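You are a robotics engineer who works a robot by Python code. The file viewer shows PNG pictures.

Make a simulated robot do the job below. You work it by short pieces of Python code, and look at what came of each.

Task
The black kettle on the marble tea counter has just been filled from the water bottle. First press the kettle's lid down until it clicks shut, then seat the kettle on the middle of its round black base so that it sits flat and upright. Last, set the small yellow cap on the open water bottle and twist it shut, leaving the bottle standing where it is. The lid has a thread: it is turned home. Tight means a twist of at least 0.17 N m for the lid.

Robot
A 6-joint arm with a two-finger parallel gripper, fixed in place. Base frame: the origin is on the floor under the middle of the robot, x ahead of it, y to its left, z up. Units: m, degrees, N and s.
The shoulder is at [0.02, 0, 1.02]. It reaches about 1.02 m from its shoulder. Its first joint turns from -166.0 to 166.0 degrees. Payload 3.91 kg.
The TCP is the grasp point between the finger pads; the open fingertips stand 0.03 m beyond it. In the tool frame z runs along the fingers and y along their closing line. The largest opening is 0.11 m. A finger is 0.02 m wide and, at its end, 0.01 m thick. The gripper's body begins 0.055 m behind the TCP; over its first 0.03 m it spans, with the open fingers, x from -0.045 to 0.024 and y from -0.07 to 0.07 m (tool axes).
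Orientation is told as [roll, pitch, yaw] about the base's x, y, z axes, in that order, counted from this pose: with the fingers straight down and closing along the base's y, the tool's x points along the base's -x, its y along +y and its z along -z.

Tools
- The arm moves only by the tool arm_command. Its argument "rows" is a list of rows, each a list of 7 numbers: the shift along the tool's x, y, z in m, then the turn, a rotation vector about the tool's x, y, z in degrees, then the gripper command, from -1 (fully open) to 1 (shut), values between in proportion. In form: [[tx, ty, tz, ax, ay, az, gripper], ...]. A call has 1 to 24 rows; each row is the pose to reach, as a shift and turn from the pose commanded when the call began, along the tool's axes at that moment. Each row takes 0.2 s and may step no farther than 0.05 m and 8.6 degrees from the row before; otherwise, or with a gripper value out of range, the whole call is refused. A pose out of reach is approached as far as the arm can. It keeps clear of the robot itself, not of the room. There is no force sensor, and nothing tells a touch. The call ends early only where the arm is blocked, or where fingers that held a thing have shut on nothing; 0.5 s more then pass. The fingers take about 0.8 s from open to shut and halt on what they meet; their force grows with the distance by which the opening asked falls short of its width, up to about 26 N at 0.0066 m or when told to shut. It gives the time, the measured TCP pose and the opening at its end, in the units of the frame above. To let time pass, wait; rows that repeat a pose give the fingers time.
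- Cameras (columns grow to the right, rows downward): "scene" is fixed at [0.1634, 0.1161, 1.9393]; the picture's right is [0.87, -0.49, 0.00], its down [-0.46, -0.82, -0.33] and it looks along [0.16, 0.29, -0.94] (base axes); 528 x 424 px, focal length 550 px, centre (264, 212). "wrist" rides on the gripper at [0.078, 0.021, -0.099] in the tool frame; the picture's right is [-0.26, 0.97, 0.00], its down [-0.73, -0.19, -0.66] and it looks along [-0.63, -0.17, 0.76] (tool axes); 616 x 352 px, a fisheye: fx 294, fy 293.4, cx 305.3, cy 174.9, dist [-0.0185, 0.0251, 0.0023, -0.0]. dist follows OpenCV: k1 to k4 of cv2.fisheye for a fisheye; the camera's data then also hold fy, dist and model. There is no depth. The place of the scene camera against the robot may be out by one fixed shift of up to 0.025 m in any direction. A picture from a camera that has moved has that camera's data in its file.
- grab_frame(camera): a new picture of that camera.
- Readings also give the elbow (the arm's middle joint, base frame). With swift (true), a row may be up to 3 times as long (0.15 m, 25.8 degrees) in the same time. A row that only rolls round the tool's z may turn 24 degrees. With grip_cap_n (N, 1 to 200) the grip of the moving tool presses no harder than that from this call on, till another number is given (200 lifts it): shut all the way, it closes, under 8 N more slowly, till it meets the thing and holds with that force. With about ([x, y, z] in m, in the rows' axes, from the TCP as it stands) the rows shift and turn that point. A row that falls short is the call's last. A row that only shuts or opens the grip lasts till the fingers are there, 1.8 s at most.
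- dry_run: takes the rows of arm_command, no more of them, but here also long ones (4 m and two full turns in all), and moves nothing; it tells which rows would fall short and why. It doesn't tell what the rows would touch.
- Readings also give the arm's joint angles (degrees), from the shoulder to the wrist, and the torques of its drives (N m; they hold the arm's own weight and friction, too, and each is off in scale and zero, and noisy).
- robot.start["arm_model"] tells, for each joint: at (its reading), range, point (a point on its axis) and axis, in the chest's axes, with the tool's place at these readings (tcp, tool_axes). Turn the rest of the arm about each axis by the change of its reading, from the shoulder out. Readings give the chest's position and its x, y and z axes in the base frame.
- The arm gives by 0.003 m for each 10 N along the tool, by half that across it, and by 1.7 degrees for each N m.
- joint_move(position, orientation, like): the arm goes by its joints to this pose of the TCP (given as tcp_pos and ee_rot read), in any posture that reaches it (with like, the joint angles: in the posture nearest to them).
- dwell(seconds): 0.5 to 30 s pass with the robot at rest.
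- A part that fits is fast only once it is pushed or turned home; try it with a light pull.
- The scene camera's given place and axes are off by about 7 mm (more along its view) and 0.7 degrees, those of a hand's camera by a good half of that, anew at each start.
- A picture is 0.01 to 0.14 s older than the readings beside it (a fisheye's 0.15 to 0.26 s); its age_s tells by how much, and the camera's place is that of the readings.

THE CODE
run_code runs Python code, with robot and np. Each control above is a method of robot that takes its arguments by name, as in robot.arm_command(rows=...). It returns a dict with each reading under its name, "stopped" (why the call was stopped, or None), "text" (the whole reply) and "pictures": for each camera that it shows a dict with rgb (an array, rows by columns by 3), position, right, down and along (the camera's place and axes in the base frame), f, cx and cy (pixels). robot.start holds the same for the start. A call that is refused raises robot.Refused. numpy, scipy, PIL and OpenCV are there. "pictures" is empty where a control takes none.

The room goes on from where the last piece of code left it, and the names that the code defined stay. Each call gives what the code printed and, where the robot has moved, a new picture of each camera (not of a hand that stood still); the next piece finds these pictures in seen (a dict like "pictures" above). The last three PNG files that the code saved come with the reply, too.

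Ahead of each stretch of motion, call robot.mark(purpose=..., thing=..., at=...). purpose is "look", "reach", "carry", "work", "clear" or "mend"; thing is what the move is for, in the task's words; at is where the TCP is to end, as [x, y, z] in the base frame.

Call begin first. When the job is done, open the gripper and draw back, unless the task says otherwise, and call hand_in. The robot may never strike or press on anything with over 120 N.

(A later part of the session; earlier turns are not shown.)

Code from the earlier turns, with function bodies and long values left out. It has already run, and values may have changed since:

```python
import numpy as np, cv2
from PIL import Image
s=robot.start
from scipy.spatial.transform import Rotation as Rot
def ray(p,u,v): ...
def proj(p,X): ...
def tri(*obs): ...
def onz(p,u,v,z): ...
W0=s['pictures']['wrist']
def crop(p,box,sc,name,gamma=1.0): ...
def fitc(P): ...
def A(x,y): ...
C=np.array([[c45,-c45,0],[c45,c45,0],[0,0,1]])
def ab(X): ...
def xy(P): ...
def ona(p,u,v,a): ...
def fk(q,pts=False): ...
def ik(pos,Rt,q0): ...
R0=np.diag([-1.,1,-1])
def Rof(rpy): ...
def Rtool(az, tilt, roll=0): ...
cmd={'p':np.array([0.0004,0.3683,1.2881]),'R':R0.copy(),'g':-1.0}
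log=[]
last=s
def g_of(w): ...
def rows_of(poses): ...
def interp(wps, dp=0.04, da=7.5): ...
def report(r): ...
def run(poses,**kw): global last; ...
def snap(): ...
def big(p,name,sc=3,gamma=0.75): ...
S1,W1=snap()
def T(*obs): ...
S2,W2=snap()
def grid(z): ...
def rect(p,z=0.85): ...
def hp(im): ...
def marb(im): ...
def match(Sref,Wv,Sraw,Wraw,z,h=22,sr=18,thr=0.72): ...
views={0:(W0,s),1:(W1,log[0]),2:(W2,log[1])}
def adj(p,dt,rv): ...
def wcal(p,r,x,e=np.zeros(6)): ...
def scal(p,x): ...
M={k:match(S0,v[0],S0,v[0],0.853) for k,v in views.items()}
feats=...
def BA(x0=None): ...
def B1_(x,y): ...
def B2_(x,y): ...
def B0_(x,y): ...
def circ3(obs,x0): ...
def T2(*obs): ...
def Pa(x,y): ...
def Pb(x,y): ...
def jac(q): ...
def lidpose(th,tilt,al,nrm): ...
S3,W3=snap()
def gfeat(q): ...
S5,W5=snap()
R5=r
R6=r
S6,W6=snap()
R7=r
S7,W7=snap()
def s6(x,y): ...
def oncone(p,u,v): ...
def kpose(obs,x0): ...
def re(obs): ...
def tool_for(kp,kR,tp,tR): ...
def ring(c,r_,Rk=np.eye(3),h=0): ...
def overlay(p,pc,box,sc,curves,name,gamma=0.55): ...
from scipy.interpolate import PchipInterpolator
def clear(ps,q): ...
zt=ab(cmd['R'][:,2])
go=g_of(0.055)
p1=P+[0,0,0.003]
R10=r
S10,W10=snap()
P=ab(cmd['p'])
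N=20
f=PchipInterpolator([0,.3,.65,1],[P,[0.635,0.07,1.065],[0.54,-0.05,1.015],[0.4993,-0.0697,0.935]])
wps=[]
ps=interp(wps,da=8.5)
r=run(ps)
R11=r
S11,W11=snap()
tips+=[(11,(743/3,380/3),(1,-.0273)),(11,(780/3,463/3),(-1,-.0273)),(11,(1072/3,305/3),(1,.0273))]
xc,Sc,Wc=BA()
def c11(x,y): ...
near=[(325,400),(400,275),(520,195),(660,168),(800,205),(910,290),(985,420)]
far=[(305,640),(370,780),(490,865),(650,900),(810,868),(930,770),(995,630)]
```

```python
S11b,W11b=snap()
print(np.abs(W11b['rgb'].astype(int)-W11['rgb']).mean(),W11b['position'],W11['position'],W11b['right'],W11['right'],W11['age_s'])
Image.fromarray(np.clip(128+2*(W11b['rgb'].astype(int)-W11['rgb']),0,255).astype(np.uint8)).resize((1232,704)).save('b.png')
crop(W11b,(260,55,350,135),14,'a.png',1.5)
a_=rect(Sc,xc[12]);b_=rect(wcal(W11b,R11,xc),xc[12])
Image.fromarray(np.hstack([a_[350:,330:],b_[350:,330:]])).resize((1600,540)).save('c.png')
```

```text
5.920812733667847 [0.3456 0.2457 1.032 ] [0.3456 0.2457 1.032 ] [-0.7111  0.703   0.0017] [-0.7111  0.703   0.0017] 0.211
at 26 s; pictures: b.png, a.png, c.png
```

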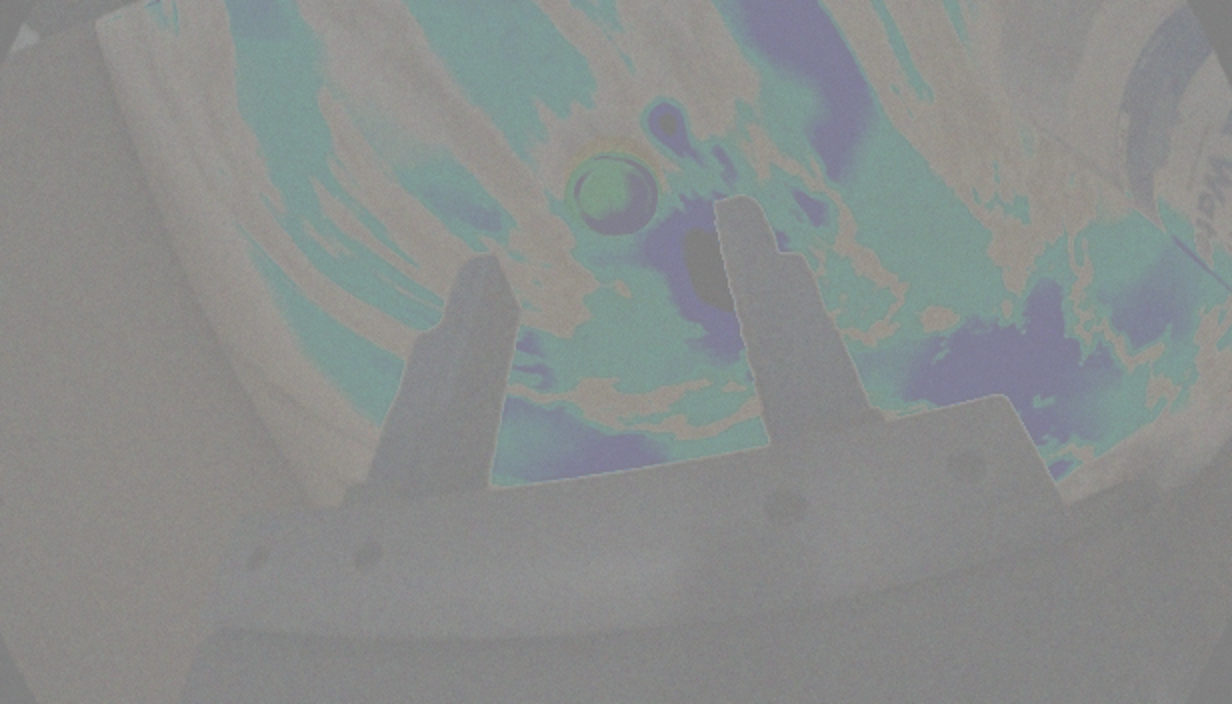

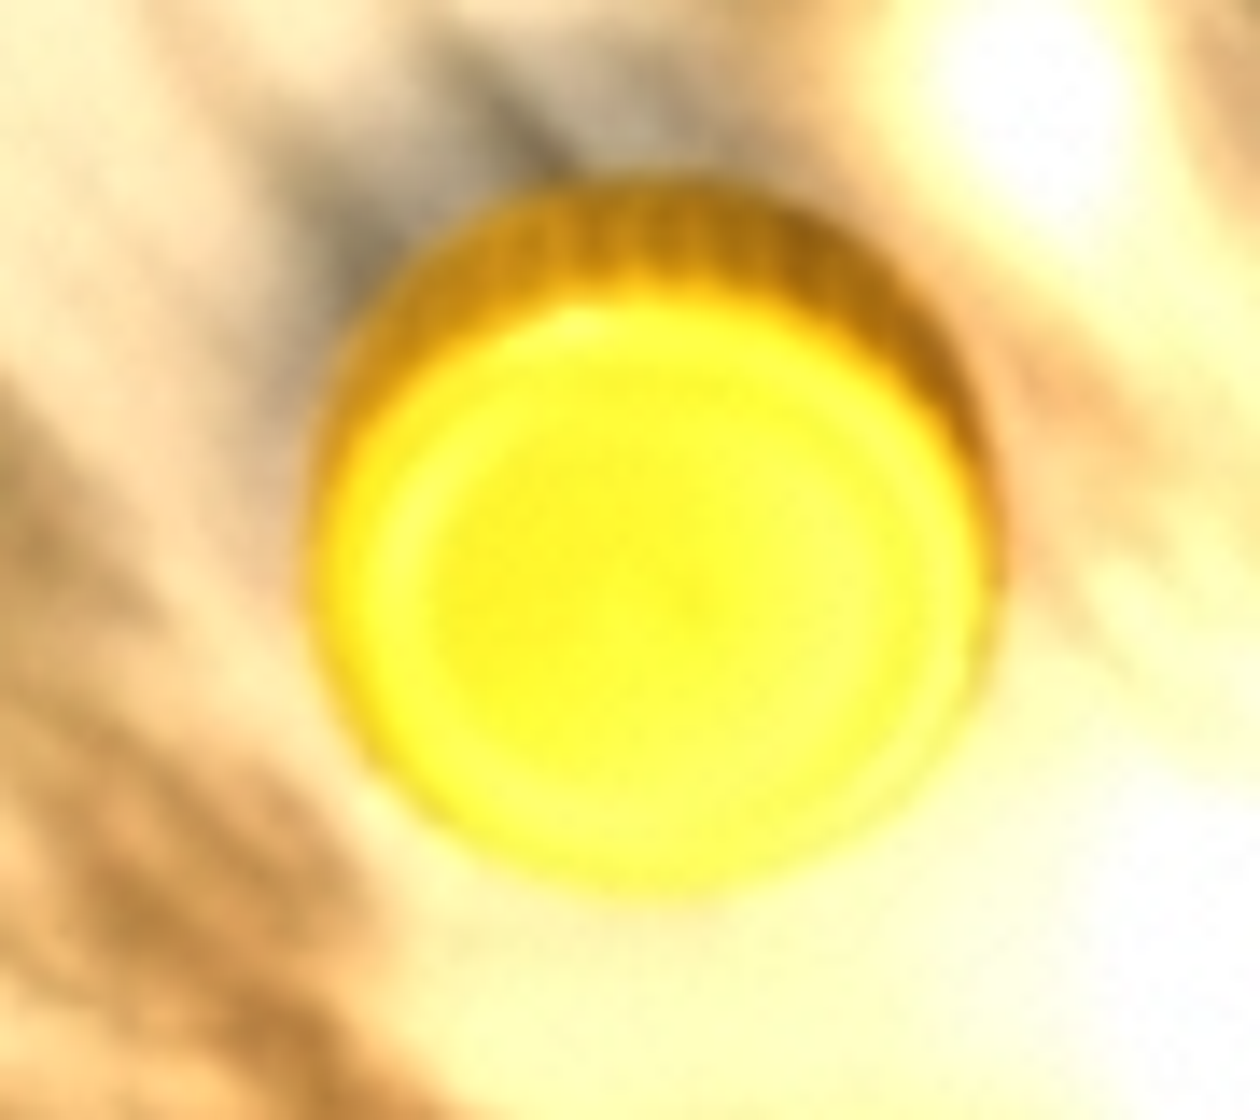

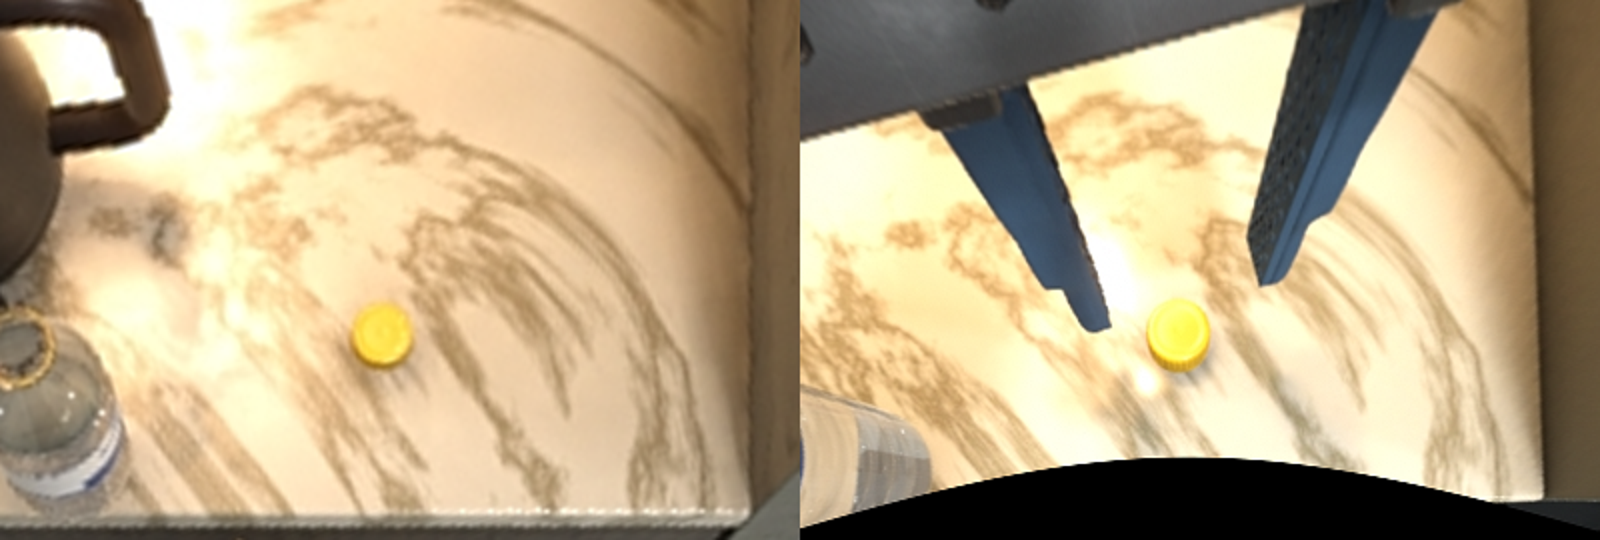

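```python
lam=0.28
dpv=(ps[-2][0]-ps[-1][0])*lam;rvv=Rot.from_matrix(ps[-2][1]@ps[-1][1].T).as_rotvec()*lam
o=np.array(W11['position'])-np.array(R11['tcp_pos'])
W11l=adj(W11,dpv+Rot.from_rotvec(rvv).apply(o)-o,rvv);print(ab(dpv),np.degrees(rvv))
views[11]=(W11l,R11);views[5]=(adj(W5,xy([0,0.010,0.022])*0.17,np.zeros(3)),R5)
views[110]=(W11,R11)
tips=[t for t in tips if t[0]!=11]+[(110,(743/3,380/3),(1,-.0273)),(110,(780/3,463/3),(-1,-.0273)),(110,(1072/3,305/3),(1,.0273))]
M[11]=match(Sc,Wc[11],None,None,xc[12],h=16,sr=5);print(len(M[11]))
feats['ring'][7]=(25+637/16,165+580/16)
xc,Sc,Wc=BA()
print(xc[15:15+6*len(views)].reshape(-1,6),list(views))
print('bottom',fitc([ab(onz(Wc[11],*c11(*q),xc[12])) for q in near]))
for h in (0.011,0.012,0.013):
    print(h,fitc([ab(onz(Wc[11],*c11(*q),xc[12])) for q in near]+[ab(onz(Wc[11],*c11(*q),xc[12]+h)) for q in far]))
def n5(x,y): return (55+x/16,105+y/16)
def n7(x,y): return (25+x/16,165+y/16)
mouth=[(Wc[5],n5(*q)) for q in [(200,600),(225,430),(300,310),(410,252),(215,720),(280,815)]]+[(Wc[7],n7(*q)) for q in [(243,560),(275,400),(340,305),(270,730),(350,865)]]+[(Wc[2],B2_(*q)) for q in [(113,955),(135,900),(185,875),(130,1005)]]+[(Wc[0],B0_(*q)) for q in [(248,705),(270,743),(305,753),(340,730)]]
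print('mouth',circ3(mouth,[.44,.086,1.068,.013]))
for z in (1.064,1.066,1.068,1.07): print(z,np.round([np.linalg.norm(ab(onz(p,*uv,z))[:2]-[.4398,.0853]) for p,uv in mouth],4))
rt=[(Wc[5],n5(*q)) for q in [(615,232),(700,280),(757,500),(720,760),(610,905),(500,945),(362,650),(400,460)]]+[(Wc[7],n7(*q)) for q in [(590,203),(700,290),(785,560),(765,800),(680,930),(615,955)]]+[(Wc[1],(295+x/9,95+y/9)) for x,y in [(245,238),(378,370),(245,500),(113,370)]]
print('ringtop',circ3(rt,[.44,.086,1.058,.016]))
```

```text
[0.0008 0.0001 0.0037] [ 0.     0.    -1.876]
18
m0 0.29; m1 0.65; m2 0.72; m3 0.46; m5 0.39; m7 1.04; m10 0.23; m11 1.47; m6 0.36; cap 0.42; ring 0.71; knob 1.21; lev1 0.42; gauge 0.47; tips 0.71; stips 0.81; prior 0.65; e 0.57; 
scene [-0.0046 -0.0072 -0.0101] [ 0.073  -0.0223  0.2576] 
wrist [-0.0043 -0.0003  0.0032] [ 0.2324  0.3089 -0.1679] sd [0.0005 0.0003 0.0009] 
z [0.8578 0.009  0.0299] [0.001  0.0003 0.0008]
cap [ 0.4997 -0.0691  0.8644] [0.0008 0.0008 0.0019]
ring [0.44   0.0858 1.0555] [0.0006 0.0006 0.001 ]
knob [0.59   0.0942 1.1337] [0.0007 0.0007 0.0012]
lev1 [0.4756 0.1135 0.8791] [0.0011 0.0009 0.0033]
gauge [0.524  0.1837 1.0031] [0.0007 0.0008 0.0017]
[[ 0.0004  0.0002 -0.0004  0.0004 -0.0003  0.0015]
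 [-0.0004 -0.0004  0.0001  0.0013  0.0004  0.0009]
 [ 0.0001 -0.0004 -0.0003 -0.0012 -0.0004  0.0029]
 [ 0.0001  0.0002 -0.0003  0.0004 -0.0005  0.0005]
 [ 0.0006  0.0004  0.0006 -0.0002 -0.      0.0008]
 [-0.0004 -0.0002  0.001  -0.0008 -0.0014 -0.0013]
 [-0.0002  0.0005 -0.0004  0.0013 -0.     -0.0008]
 [-0.0006 -0.0009  0.0005 -0.0012  0.001  -0.0027]
 [ 0.0003  0.0004 -0.0005  0.0003  0.0009 -0.0008]
 [ 0.      0.     -0.      0.     -0.     -0.    ]] [0, 1, 2, 3, 5, 7, 10, 11, 6, 110]
bottom (array([ 0.5   , -0.0692]), np.float64(0.0155), np.float64(0.0001))
0.011 (array([ 0.5003, -0.0693]), np.float64(0.0157), np.float64(0.0002))
0.012 (array([ 0.5   , -0.0692]), np.float64(0.0155), np.float64(0.0002))
0.013 (array([ 0.4997, -0.0692]), np.float64(0.0153), np.float64(0.0001))
mouth (array([0.4401, 0.0858, 1.0694, 0.0129]), np.float64(0.0007))
1.064 [0.0209 0.0222 0.0203 0.0163 0.019  0.0153 0.023  0.0207 0.0174 0.0222 0.0187 0.0181 0.0192 0.0168 0.0141 0.0122 0.0164 0.0202 0.0171]
1.066 [0.0177 0.019  0.0175 0.0146 0.0162 0.0136 0.0193 0.0174 0.015  0.0185 0.0159 0.0163 0.0174 0.0157 0.013  0.0124 0.0146 0.018  0.0154]
1.068 [0.0145 0.0158 0.0148 0.0134 0.0136 0.0123 0.0155 0.0143 0.0132 0.015  0.0135 0.0145 0.0156 0.0147 0.0122 0.013  0.0128 0.0158 0.0139]
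1.07 [0.0114 0.0126 0.0125 0.0129 0.0112 0.0118 0.0118 0.0114 0.0121 0.0116 0.0118 0.0127 0.0138 0.0138 0.0115 0.0139 0.0112 0.0137 0.0126]
ringtop (array([0.4401, 0.0855, 1.0577, 0.0161]), np.float64(0.0005))
at 26 s; pictures: none, as the robot has not moved
```

```python
cp=np.array([0.5000,-0.0692])
ps=interp([((*cp,0.918),Rtool(202,0),g_of(0.048)),((*cp,0.902),Rtool(209,0),g_of(0.044)),((*cp,0.894),Rtool(213,0),None),((*cp,0.8914),Rtool(214,0),None)])
ps.append((ps[-1][0],ps[-1][1],1.0))
r=run(ps);R12=r
S12,W12=snap();big(W12,'w.png',gamma=1.2);crop(W12,(250,80,380,180),11,'a.png',1.2)
```

```text
t 28.1 stopped None tcp(ab) [ 0.5003 -0.0699  0.8905] cmd [ 0.5    -0.0692  0.8914] roterr(tool) [-0.2  0.  -0.2] w 0.0306
  q [-38.5, 34.2, 0.0, 97.6, 0.1, 48.3, -40.7] tau [0.34, -14.88, -0.3, -5.24, -0.13, -0.05, -0.08]
at 28 s; pictures: scene, wrist, w.png, a.png
```

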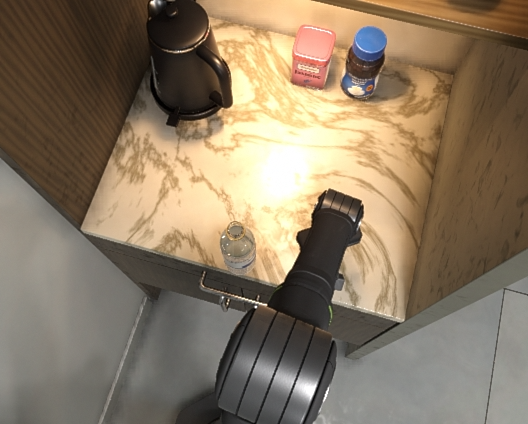

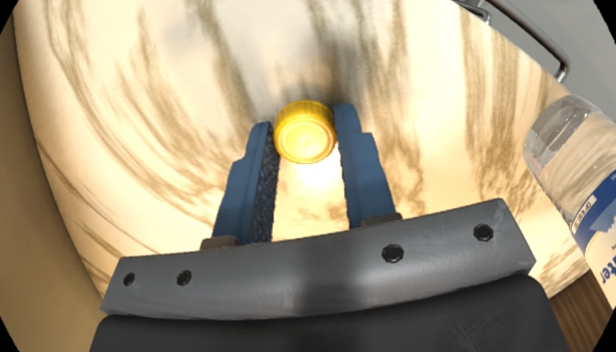

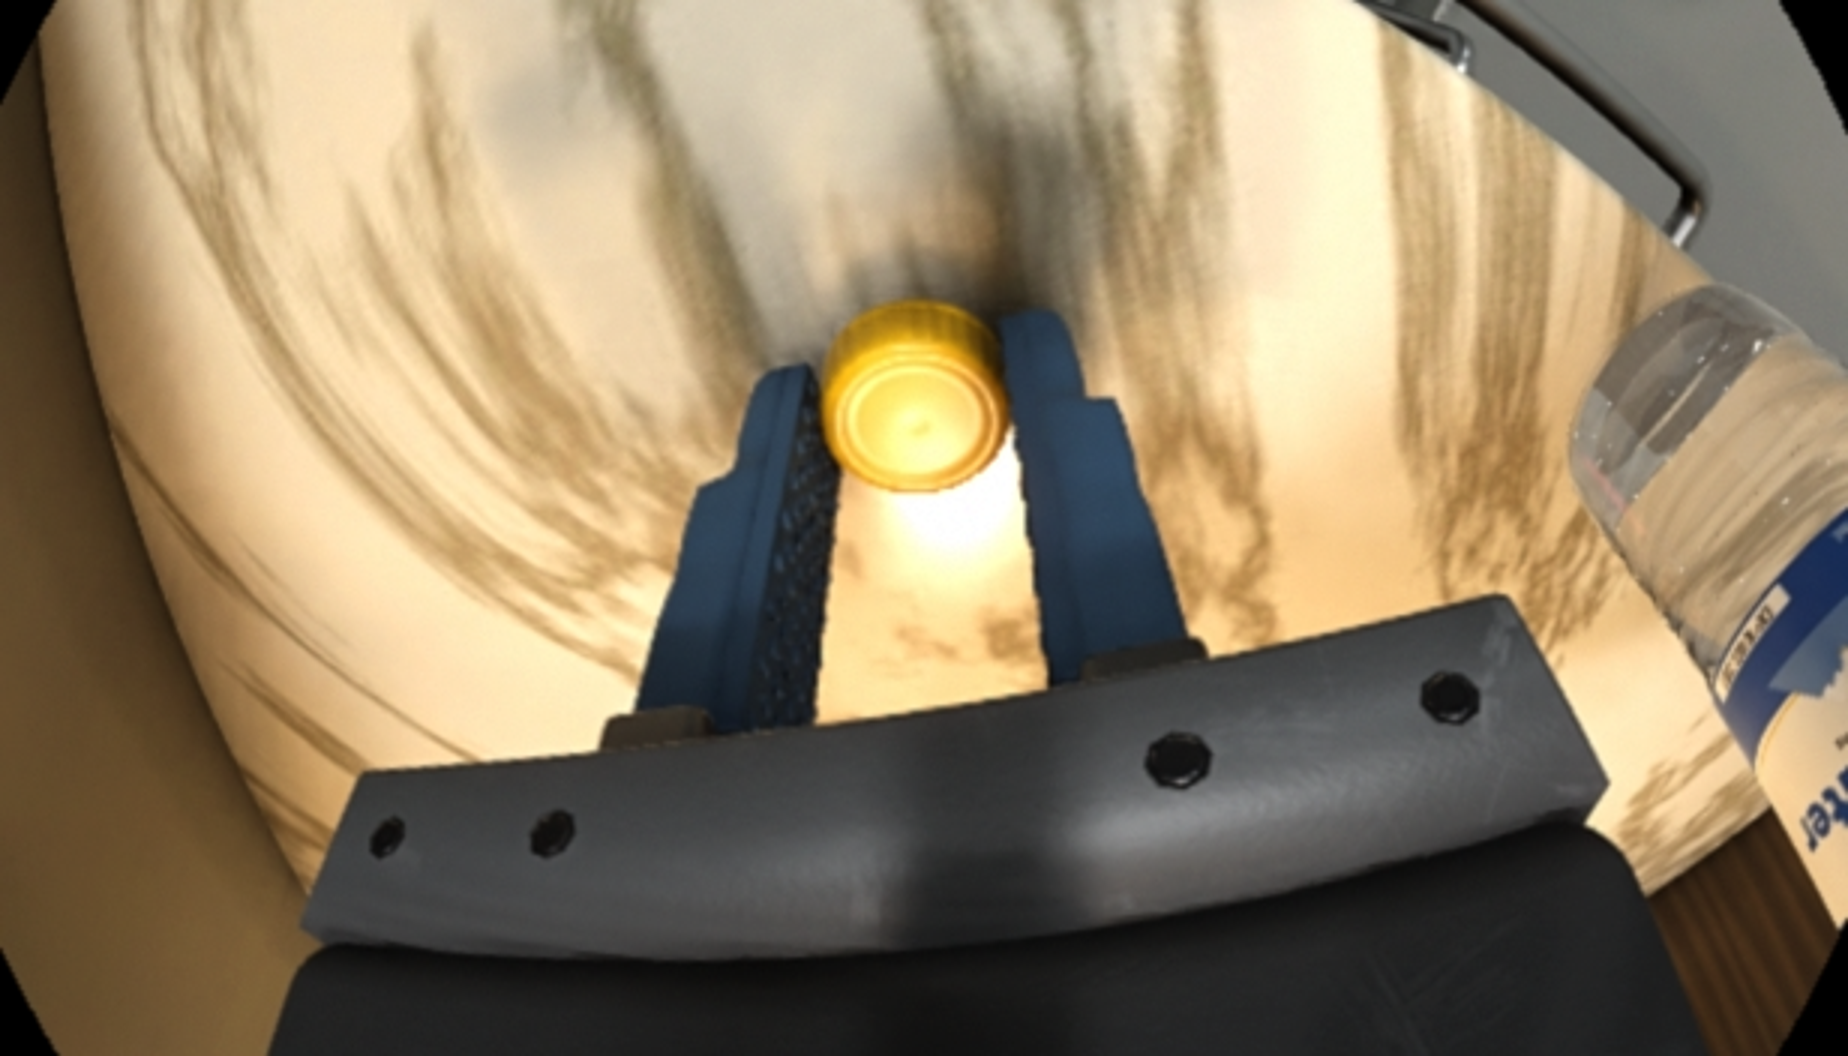

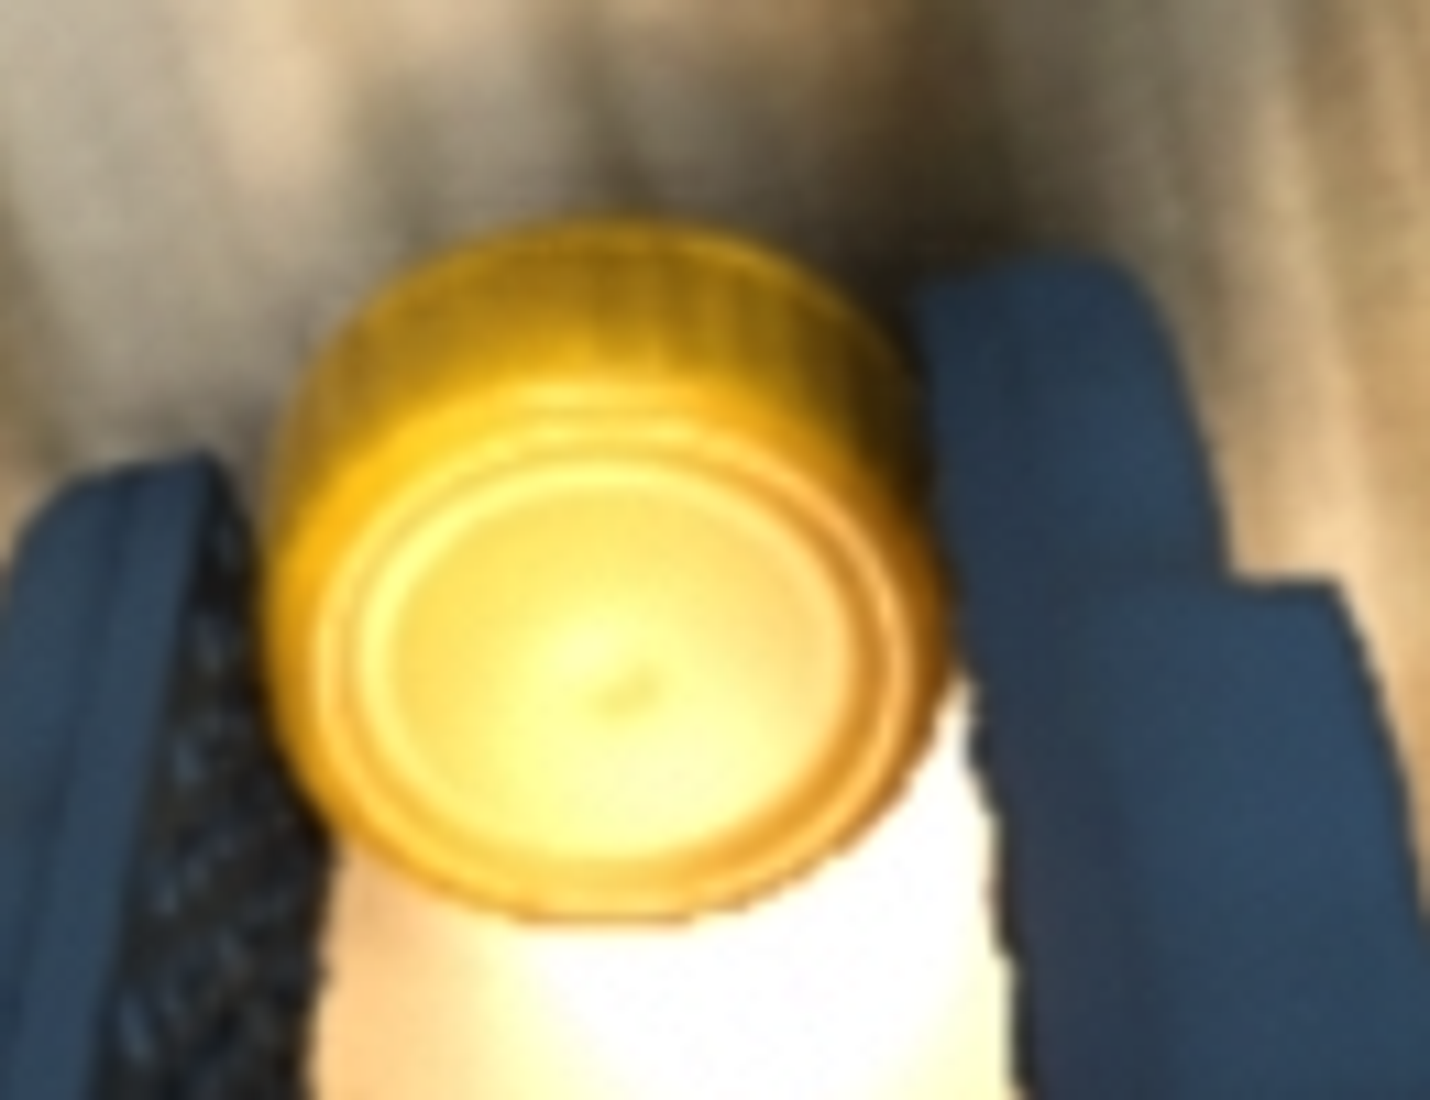

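```python
W12c=wcal(W12,R12,xc)
def c12(x,y): return (250+x/11,80+y/11)
def intool(r,Xab): return Rof(r['ee_rot']).T@(xy(Xab)-np.array(r['tcp_pos']))
nb=[(280,460),(340,350),(450,258),(610,213),(760,243),(870,325),(915,400)]
for z in (0.855,0.857,0.859):
    c,rr,e=fitc([ab(onz(W12c,*c12(*q),z)) for q in nb]+[ab(onz(W12c,*c12(*q),z+.012)) for q in [(262,620),(300,770),(430,890),(600,925),(800,875),(920,740),(952,620)]]);print(z,c,rr,e,intool(R12,np.r_[c,z]))
BM=np.array([0.4401,0.0857])
P=ab(cmd['p']);N=20
f=PchipInterpolator([0,.12,.45,.62,.8,1],[P,P+[0,0,0.025],[0.488,-0.035,1.095],[0.463,0.028,1.145],[0.4425,0.079,1.15],[*BM,1.128]])
wps=[]
for i in range(1,N+1):
    t=i/N;wps.append((f(t),Rtool(214+(357-214)*min(1,i/18),0),1.0))
wps+=[((*BM,1.125),None,None)]
ps=interp(wps,dp=.048,da=8.5);print(len(ps));w=clear(ps,last['joint angles']);d=robot.dry_run(rows=rows_of(ps))['text'];print(d)
if w['bottle']>0.01 and 'every row' in d and len(ps)<=24:
    robot.mark(purpose='carry',thing="yellow cap",at=list(map(float,xy((*BM,1.095)))))
    r=run(ps);R13=r
    S13,W13=snap();big(W13,'w.png',gamma=.9);crop(W13,(240,10,380,180),8,'a.png',.9)
```

```text
0.855 [ 0.5018 -0.0672] 0.0154 0.0003 [-0.0028  0.0012  0.0355]
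0.857 [ 0.5006 -0.0677] 0.0151 0.0002 [-0.0016  0.0016  0.0335]
0.859 [ 0.4994 -0.0681] 0.0149 0.0002 [-0.0003  0.0019  0.0315]
21
clearance {'bottle': 0.017, 'kettle': 0.301, 'tin': 0.3, 'wallR': 0.097, 'shelf': 0.146, 'counter': 0.007} end q [ -58.   11.    0.   90.   -0.   79. -164.]
every row is in reach
t 32.6 stopped None tcp(ab) [0.4405 0.0875 1.1254] cmd [0.4401 0.0857 1.125 ] roterr(tool) [-0.1 -0.1 -0. ] w 0.0306
  q [-58.3, 11.2, 0.0, 90.1, -0.1, 78.8, -163.7] tau [0.1, -10.45, -0.25, -7.3, -0.04, -0.12, -0.04]
at 33 s; pictures: scene, wrist, w.png, a.png
```

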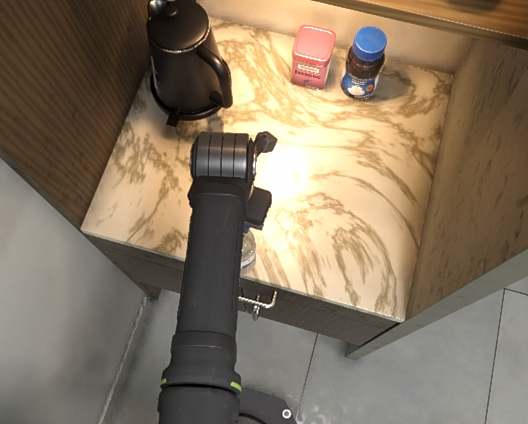

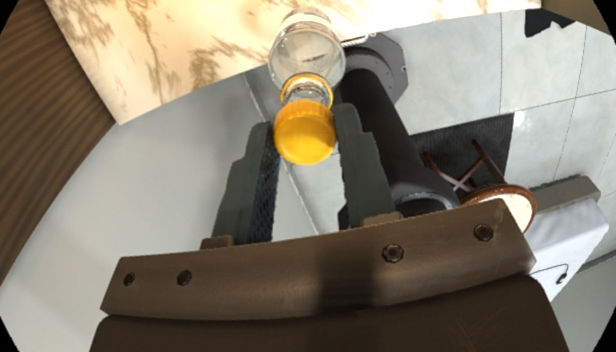

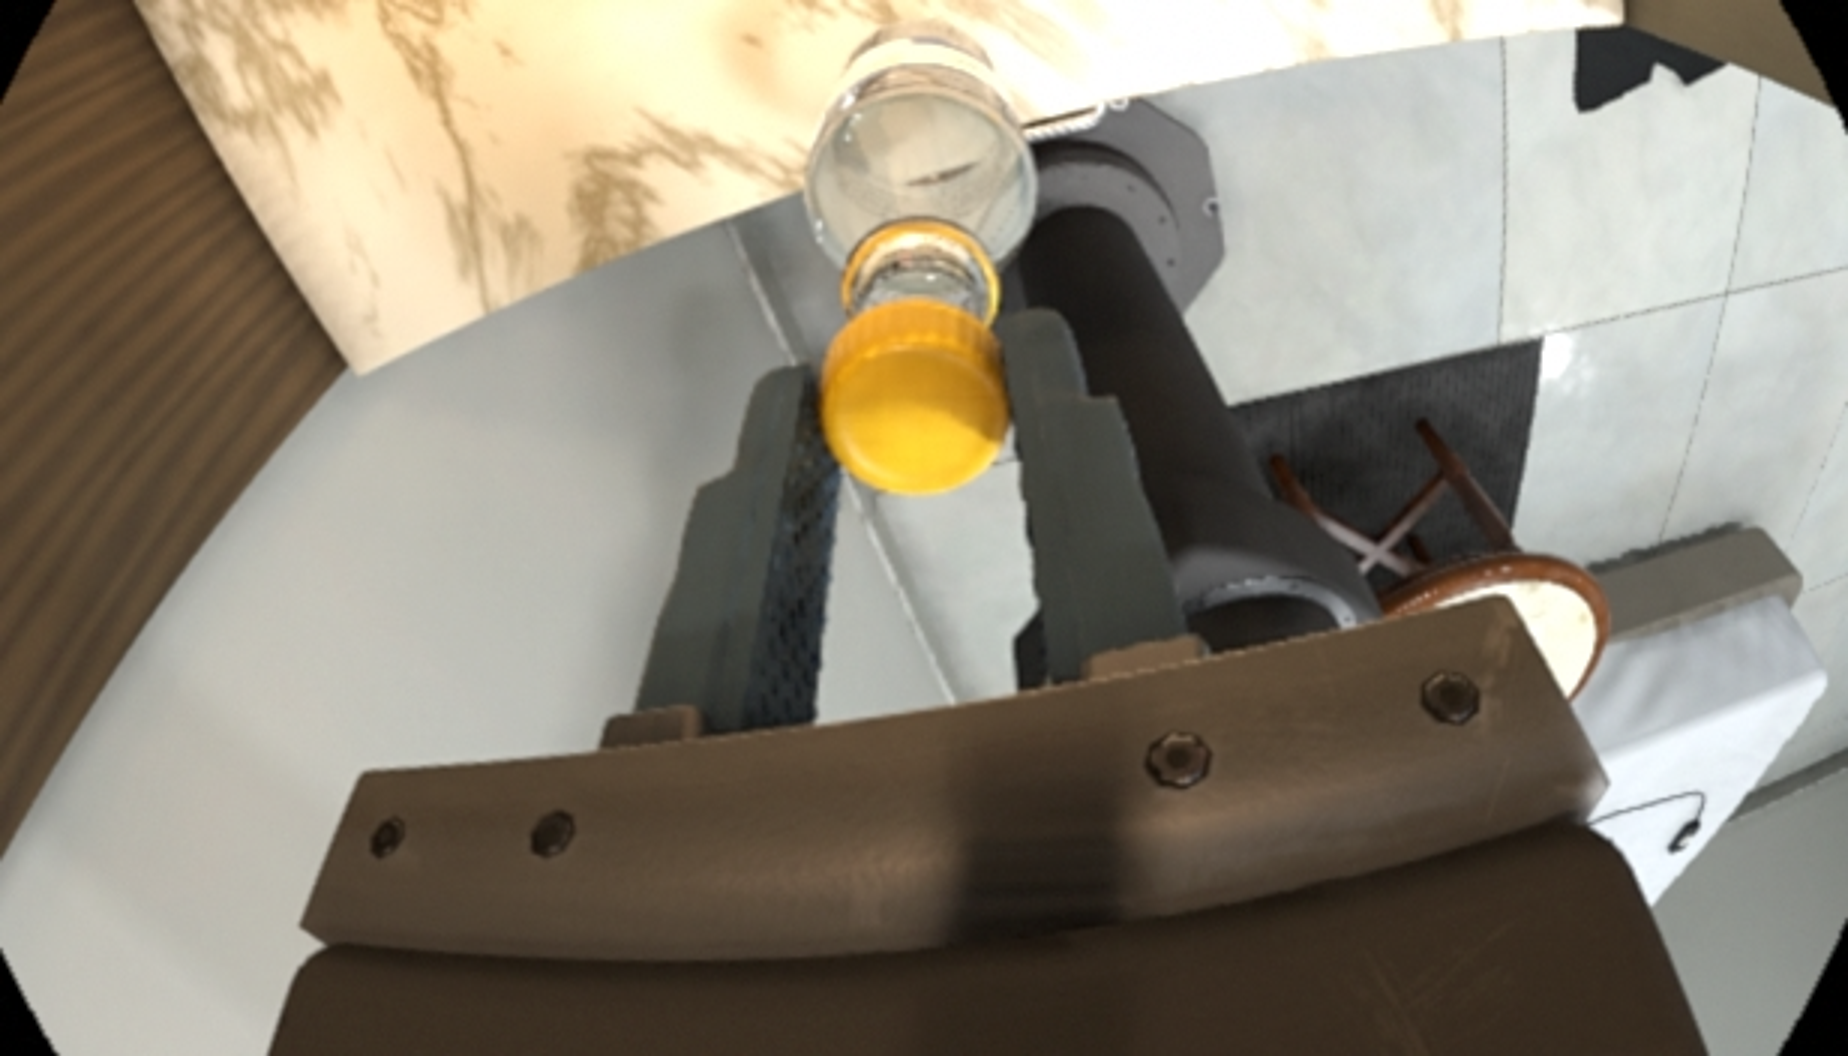

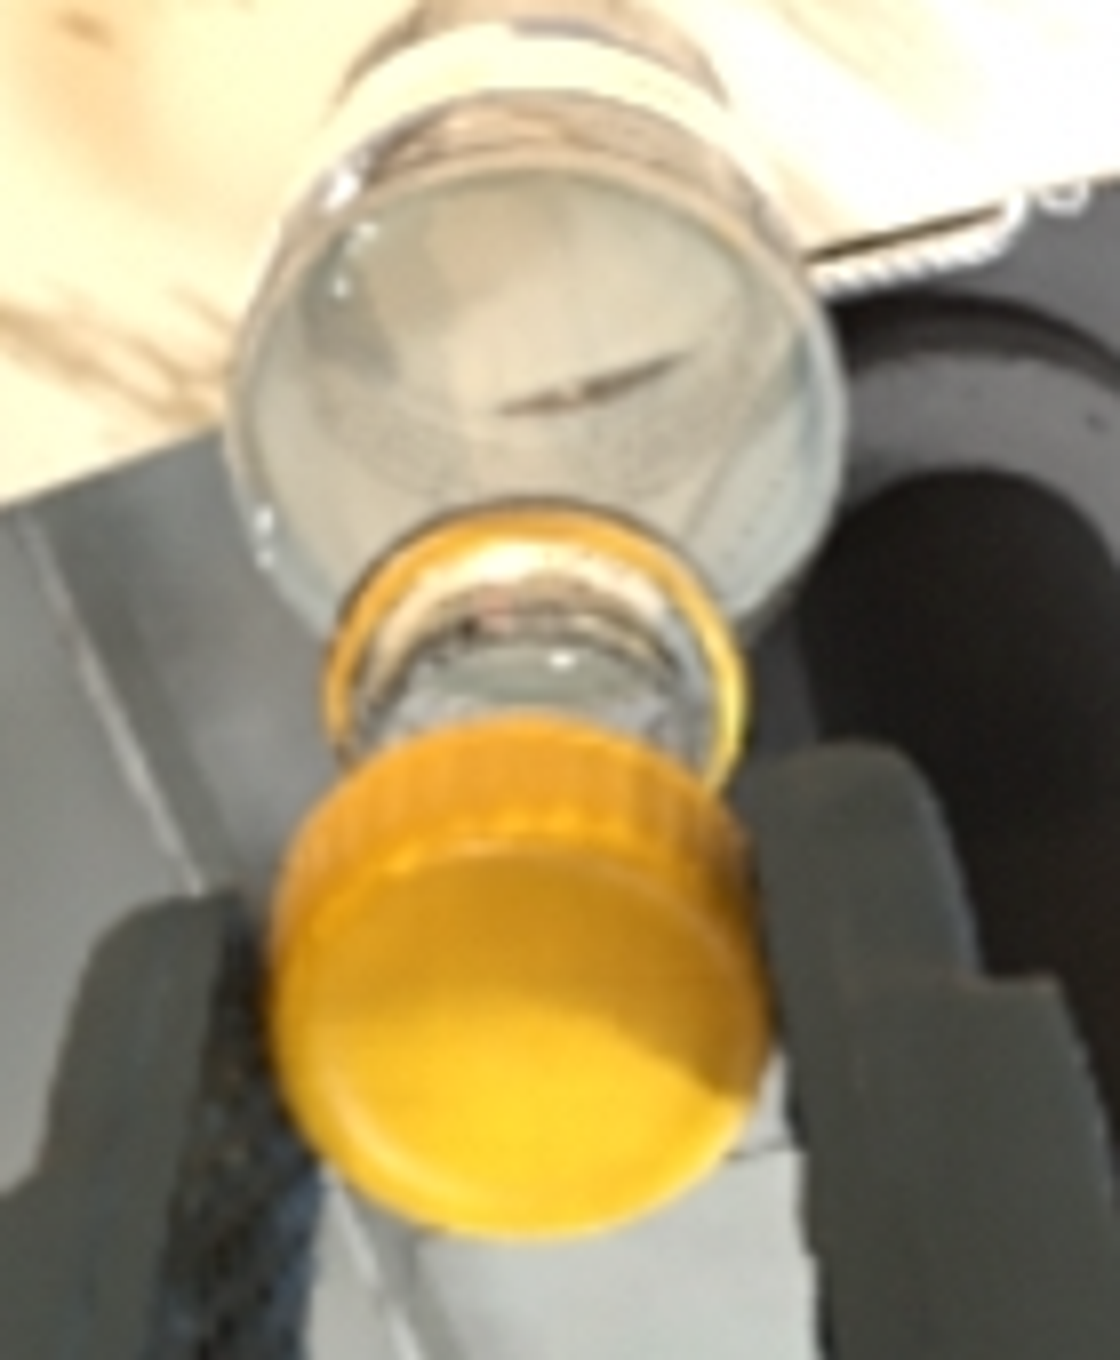

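```python
for p_,r_ in [(W0,s),(W1,log[0]),(W2,log[1]),(W3,log[2]),(W5,R5),(W6,R6),(W7,R7),(W10,R10),(W11,R11),(W12,R12),(W13,R13)]:
    Rt=Rof(r_['ee_rot']);print(Rt.T@(np.array(p_['position'])-r_['tcp_pos']),Rt.T@p_['along'],Rt.T@p_['right'])
g_=robot.grab_frame(camera='wrist');print({k:v for k,v in g_.items() if k!='pictures'})
crop(W13,(270,62,345,172),13,'a.png',1.0)
```

```text
[ 0.0796  0.0207 -0.0989] [-0.6321 -0.1701  0.756 ] [-0.2588  0.9659  0.0009]
[ 0.0785  0.0209 -0.0978] [-0.6335 -0.1694  0.755 ] [-0.2592  0.9658 -0.0007]
[ 0.0784  0.0202 -0.0989] [-0.6317 -0.1675  0.757 ] [-0.2597  0.9657 -0.0031]
[ 0.0782  0.0201 -0.0991] [-0.6339 -0.1695  0.7546] [-0.2581  0.9661  0.0001]
[ 0.0783  0.0203 -0.0997] [-0.6332 -0.1692  0.7552] [-0.2583  0.9661 -0.    ]
[ 0.0793  0.0208 -0.099 ] [-0.6342 -0.1703  0.7541] [-0.2583  0.9661  0.0009]
[ 0.0779  0.0228 -0.0984] [-0.6342 -0.1704  0.7542] [-0.2585  0.966   0.0008]
[ 0.0795  0.0199 -0.099 ] [-0.6336 -0.1671  0.7554] [-0.2573  0.9663 -0.0022]
[ 0.079   0.0207 -0.098 ] [-0.6316 -0.1683  0.7569] [-0.2583  0.966  -0.0008]
[ 0.0781  0.0227 -0.0984] [-0.6338 -0.1706  0.7544] [-0.258   0.9662  0.0017]
[ 0.0783  0.0212 -0.0988] [-0.6335 -0.1695  0.755 ] [-0.2581  0.9662  0.0004]
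{'stopped': None, 'text': 'taken', 'taken': ''}
at 33 s; pictures: a.png
```

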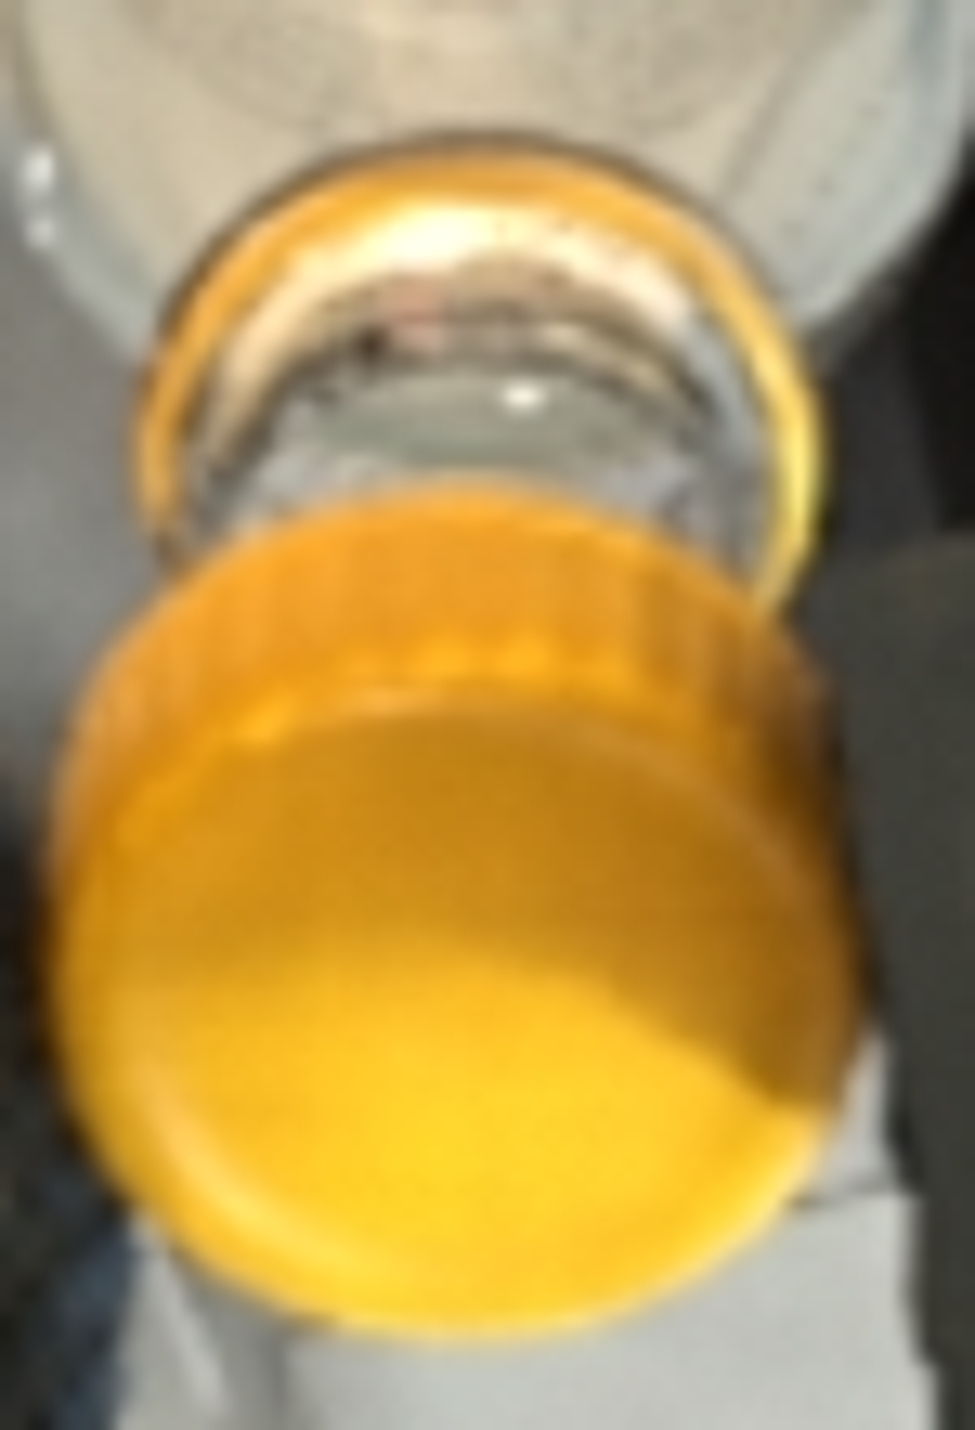

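```python
TC=dict(W13);TC['position']=np.array([0.0784,0.021,-0.0988]);al=np.array([-0.6332,-0.1694,0.7552]);al/=np.linalg.norm(al)
ri=np.array([-0.2586,0.966,0]);ri-=al*(ri@al);ri/=np.linalg.norm(ri);TC['along']=al;TC['right']=ri;TC['down']=np.cross(al,ri)
TCc=adj(TC,xc[6:9],xc[9:12])
def c13(x,y): return (270+x/13,62+y/13)
cb=[(60,790),(110,650),(200,565),(320,508),(470,483),(610,505),(720,565),(800,655)];ct=[(50,960),(75,1110),(160,1240),(300,1322),(470,1345),(640,1310),(770,1210),(845,1090),(862,980)]
for z in (0.032,0.034,0.036):
    print('cap',z,fitc([onz(TCc,*c13(*q),z) for q in cb]+[onz(TCc,*c13(*q),z-.012) for q in ct]))
rg=[(138,440),(175,325),(250,232),(350,175),(480,152),(610,178),(720,250),(790,340),(820,440)]
for z in (0.069,0.0715,0.074):
    print('ring low edge',z,1.125-z,fitc([onz(TCc,*c13(*q),z) for q in rg]))
for uv,y in [((743/3,380/3),-.0273),((780/3,463/3),-.0273),((1072/3,305/3),.0273),(c12(210,452),-.0153),(c12(915,290),.0153),((202,140.3),-.055),((216,163.3),-.055),((412.5,91),.055),((414.3,124.3),.055)]:
    print(y,onz(TCc,*uv,0.03))
rb=[(Wc[5],n5(*q)) for q in [(730,280),(800,400),(820,520),(790,720),(690,880),(580,950)]]+[(Wc[7],n7(*q)) for q in [(680,215),(790,330),(858,580),(835,790),(760,910)]]+[(Wc[1],(295+x/9,95+y/9)) for x,y in [(245,238),(378,370),(245,500),(113,370)]]
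print('ring low',circ3(rb,[.44,.086,1.054,.016]))
W13c=wcal(W13,R13,xc)
print('ring low',circ3(rb+[(W13c,c13(*q)) for q in rg],[.44,.086,1.054,.016]))
```

```text
cap 0.032 (array([-0.0006,  0.0001]), np.float64(0.0153), np.float64(0.0003))
cap 0.034 (array([-0.0018, -0.0002]), np.float64(0.0156), np.float64(0.0004))
cap 0.036 (array([-0.003 , -0.0005]), np.float64(0.0159), np.float64(0.0004))
ring low edge 0.069 1.056 (array([-0.0024,  0.0005]), np.float64(0.0161), np.float64(0.0001))
ring low edge 0.0715 1.0535 (array([-0.0035,  0.0002]), np.float64(0.0163), np.float64(0.0001))
ring low edge 0.074 1.051 (array([-0.0047, -0.0001]), np.float64(0.0166), np.float64(0.0001))
-0.0273 [ 0.0082 -0.0275  0.03  ]
-0.0273 [-0.01   -0.0274  0.03  ]
0.0273 [0.0082 0.0282 0.03  ]
-0.0153 [ 0.0083 -0.0159  0.03  ]
0.0153 [0.0083 0.0164 0.03  ]
-0.055 [ 0.0074 -0.0549  0.03  ]
-0.055 [-0.0092 -0.0541  0.03  ]
0.055 [0.0084 0.0559 0.03  ]
0.055 [-0.011   0.0557  0.03  ]
ring low (array([0.4398, 0.0855, 1.0545, 0.0164]), np.float64(0.0004))
ring low (array([0.4381, 0.0863, 1.0527, 0.0159]), np.float64(0.001))
at 33 s; pictures: none, as the robot has not moved
```

```python
Mc=np.c_[TC['right'],TC['down'],TC['along']]
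def toolpose(p,r,c=None):
    Rp=Rot.from_matrix(np.c_[p['right'],p['down'],p['along']]@Mc.T);pp=np.array(p['position'])-Rp.apply(TC['position'])
    Ps=[pp,np.array(r['tcp_pos'])];Rs=[Rp.as_matrix(),Rof(r['ee_rot'])]
    if c is not None:
        print(ab(pp)-c[0],ab(r['tcp_pos'])-c[0]);Ps.append(xy(c[0]));Rs.append(c[1])
    return np.mean(Ps,0),Rot.from_matrix(np.array(Rs)).mean().as_matrix()
def mkview(p,r,c=None,lag=(np.zeros(3),np.zeros(3))):
    P_,R_=toolpose(p,r,c);rr={'tcp_pos':P_,'ee_rot':Rot.from_matrix(R_@R0).as_euler('xyz',degrees=True)}
    R2=Rot.from_rotvec(lag[1]).as_matrix()@R_;q=dict(p);q['position']=P_+lag[0]+R2@TC['position']
    for k in('right','down','along'): q[k]=R2@TC[k]
    return q,rr
views={0:mkview(W0,s),1:mkview(W1,log[0],((.45,.08,1.27),Rtool(100,32))),2:mkview(W2,log[1],((.592,.03,1.19),Rtool(90,62))),3:mkview(W3,log[2]),
 5:mkview(W5,R5,((.592,.032,1.068),Rtool(90,47)),(xy([0,0.010,0.022])*0.17,np.zeros(3))),6:mkview(W6,R6,((.591,.0725,.9995),Rtool(90.7,42))),7:mkview(W7,R7),10:mkview(W10,R10),
 11:mkview(W11,R11,((.4993,-.0697,.935),Rtool(195,0)),(dpv,rvv)),110:mkview(W11,R11),12:mkview(W12,R12,((.5,-.0692,.8914),Rtool(214,0))),13:mkview(W13,R13,((*BM,1.125),Rtool(357,0)))}
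for k in (12,13): M[k]=match(Sc,wcal(*views[k],xc),None,None,xc[12],h=18,sr=6)
M[11]=match(Sc,Wc[11],None,None,xc[12],h=20,sr=5,thr=.8)
print({k:len(m) for k,m in M.items()})
feats['ring'][13]=tuple(proj(TCc,[-0.0032,0.0003,0.0708-0.0015])[0])
tips+=[(12,c12(210,452),(1,-.0156)),(12,c12(915,290),(1,.0156))]
xc,Sc,Wc=BA()
print(xc[15:15+6*len(views)].reshape(-1,6),list(views))
TCc=adj(TC,xc[6:9],xc[9:12])
for z in (0.032,0.033,0.034):
    print('cap',z,fitc([onz(TCc,*c13(*q),z) for q in cb]+[onz(TCc,*c13(*q),z-.013) for q in ct]))
print('ring',fitc([onz(TCc,*c13(*q),.0708) for q in rg]))
```

```text
[ 0.0008 -0.0009 -0.0002] [ 0.001  -0.0014  0.0006]
[ 0.0011  0.0008 -0.0018] [ 0.0016  0.0006 -0.0019]
[-0.0007  0.0006 -0.0009] [-0.      0.0014 -0.0014]
[-0.0009  0.0009 -0.0008] [-0.0006  0.0005 -0.0015]
[ 0.0001 -0.0003 -0.0017] [ 0.0008  0.     -0.0007]
[-0.0003  0.0008 -0.0012] [ 0.0003 -0.0007 -0.0009]
[0.0002 0.0016 0.0004] [0.0004 0.0018 0.0004]
{0: 38, 1: 35, 2: 22, 3: 32, 5: 34, 6: 28, 7: 29, 10: 29, 11: 11, 12: 11, 13: 16}
m0 0.29; m1 0.63; m2 0.72; m3 0.46; m5 0.4; m6 0.35; m7 1.02; m10 0.24; m11 2.25; m12 3.22; m13 0.35; cap 0.53; ring 0.74; knob 1.13; lev1 0.3; gauge 0.46; tips 0.64; stips 0.9; prior 0.62; e 0.59; 
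scene [-0.005  -0.0068 -0.0079] [-0.0027 -0.0429  0.3395] 
wrist [-0.0031 -0.0002  0.0028] [ 0.364   0.2899 -0.1932] sd [0.0004 0.0003 0.0008] 
z [0.8582 0.0091 0.0297] [0.0009 0.0003 0.0007]
cap [ 0.4996 -0.0697  0.8642] [0.0008 0.0007 0.0019]
ring [0.4394 0.0862 1.0566] [0.0005 0.0004 0.001 ]
knob [0.5899 0.0948 1.1346] [0.0006 0.0006 0.0012]
lev1 [0.475  0.1133 0.8804] [0.001  0.0008 0.0032]
gauge [0.5235 0.1841 1.0036] [0.0007 0.0008 0.0016]
[[ 0.0002  0.0002 -0.0003  0.0009  0.0002  0.0017]
 [-0.0003 -0.0004  0.0001  0.0016 -0.     -0.0001]
 [ 0.0001  0.0001 -0.0002 -0.0013 -0.0007  0.0012]
 [ 0.0002 -0.0003 -0.0002 -0.0006 -0.0011  0.0006]
 [ 0.0005  0.0002  0.0007 -0.0009  0.0002 -0.0007]
 [ 0.      0.0002 -0.0006 -0.0003  0.0012 -0.    ]
 [-0.0001  0.      0.0008 -0.0016 -0.0029 -0.0018]
 [-0.0003  0.0005 -0.0006  0.0014  0.     -0.0012]
 [-0.0004 -0.0012  0.     -0.0009  0.0003 -0.0004]
 [ 0.      0.      0.     -0.      0.     -0.    ]
 [-0.0007  0.0003  0.0003 -0.0016 -0.0012  0.002 ]
 [ 0.0011  0.0001  0.0002  0.0014 -0.0004 -0.0003]] [0, 1, 2, 3, 5, 6, 7, 10, 11, 110, 12, 13]
cap 0.032 (array([0.0007, 0.    ]), np.float64(0.0151), np.float64(0.0003))
cap 0.033 (array([ 0.0001, -0.0002]), np.float64(0.0153), np.float64(0.0003))
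cap 0.034 (array([-0.0006, -0.0003]), np.float64(0.0154), np.float64(0.0003))
ring (array([-0.0023,  0.    ]), np.float64(0.0163), np.float64(0.0001))
at 33 s; pictures: none, as the robot has not moved
```

```python
BM=np.array([0.4386,0.0857]);AZ=362
ps=interp([((*BM,1.116),Rtool(360,0),None),((*BM,1.108),Rtool(AZ,0),None),((*BM,1.1035),None,None),((*BM,1.1005),None,None),((*BM,1.0985),None,None)])
r=run(ps);R14=r
S14,W14=snap();crop(W14,(240,10,380,180),8,'a.png',1.1);crop(S14,(215,205,285,285),12,'b.png',1.0)
```

```text
t 34.1 stopped None tcp(ab) [0.4396 0.0855 1.0985] cmd [0.4386 0.0857 1.0985] roterr(tool) [ 0.  -0.2  0.1] w 0.0306
  q [-58.2, 12.2, 0.0, 93.0, 0.0, 75.1, -168.7] tau [-0.13, -10.29, -0.5, -6.87, -0.2, -0.24, -0.02]
at 34 s; pictures: scene, wrist, a.png, b.png
```

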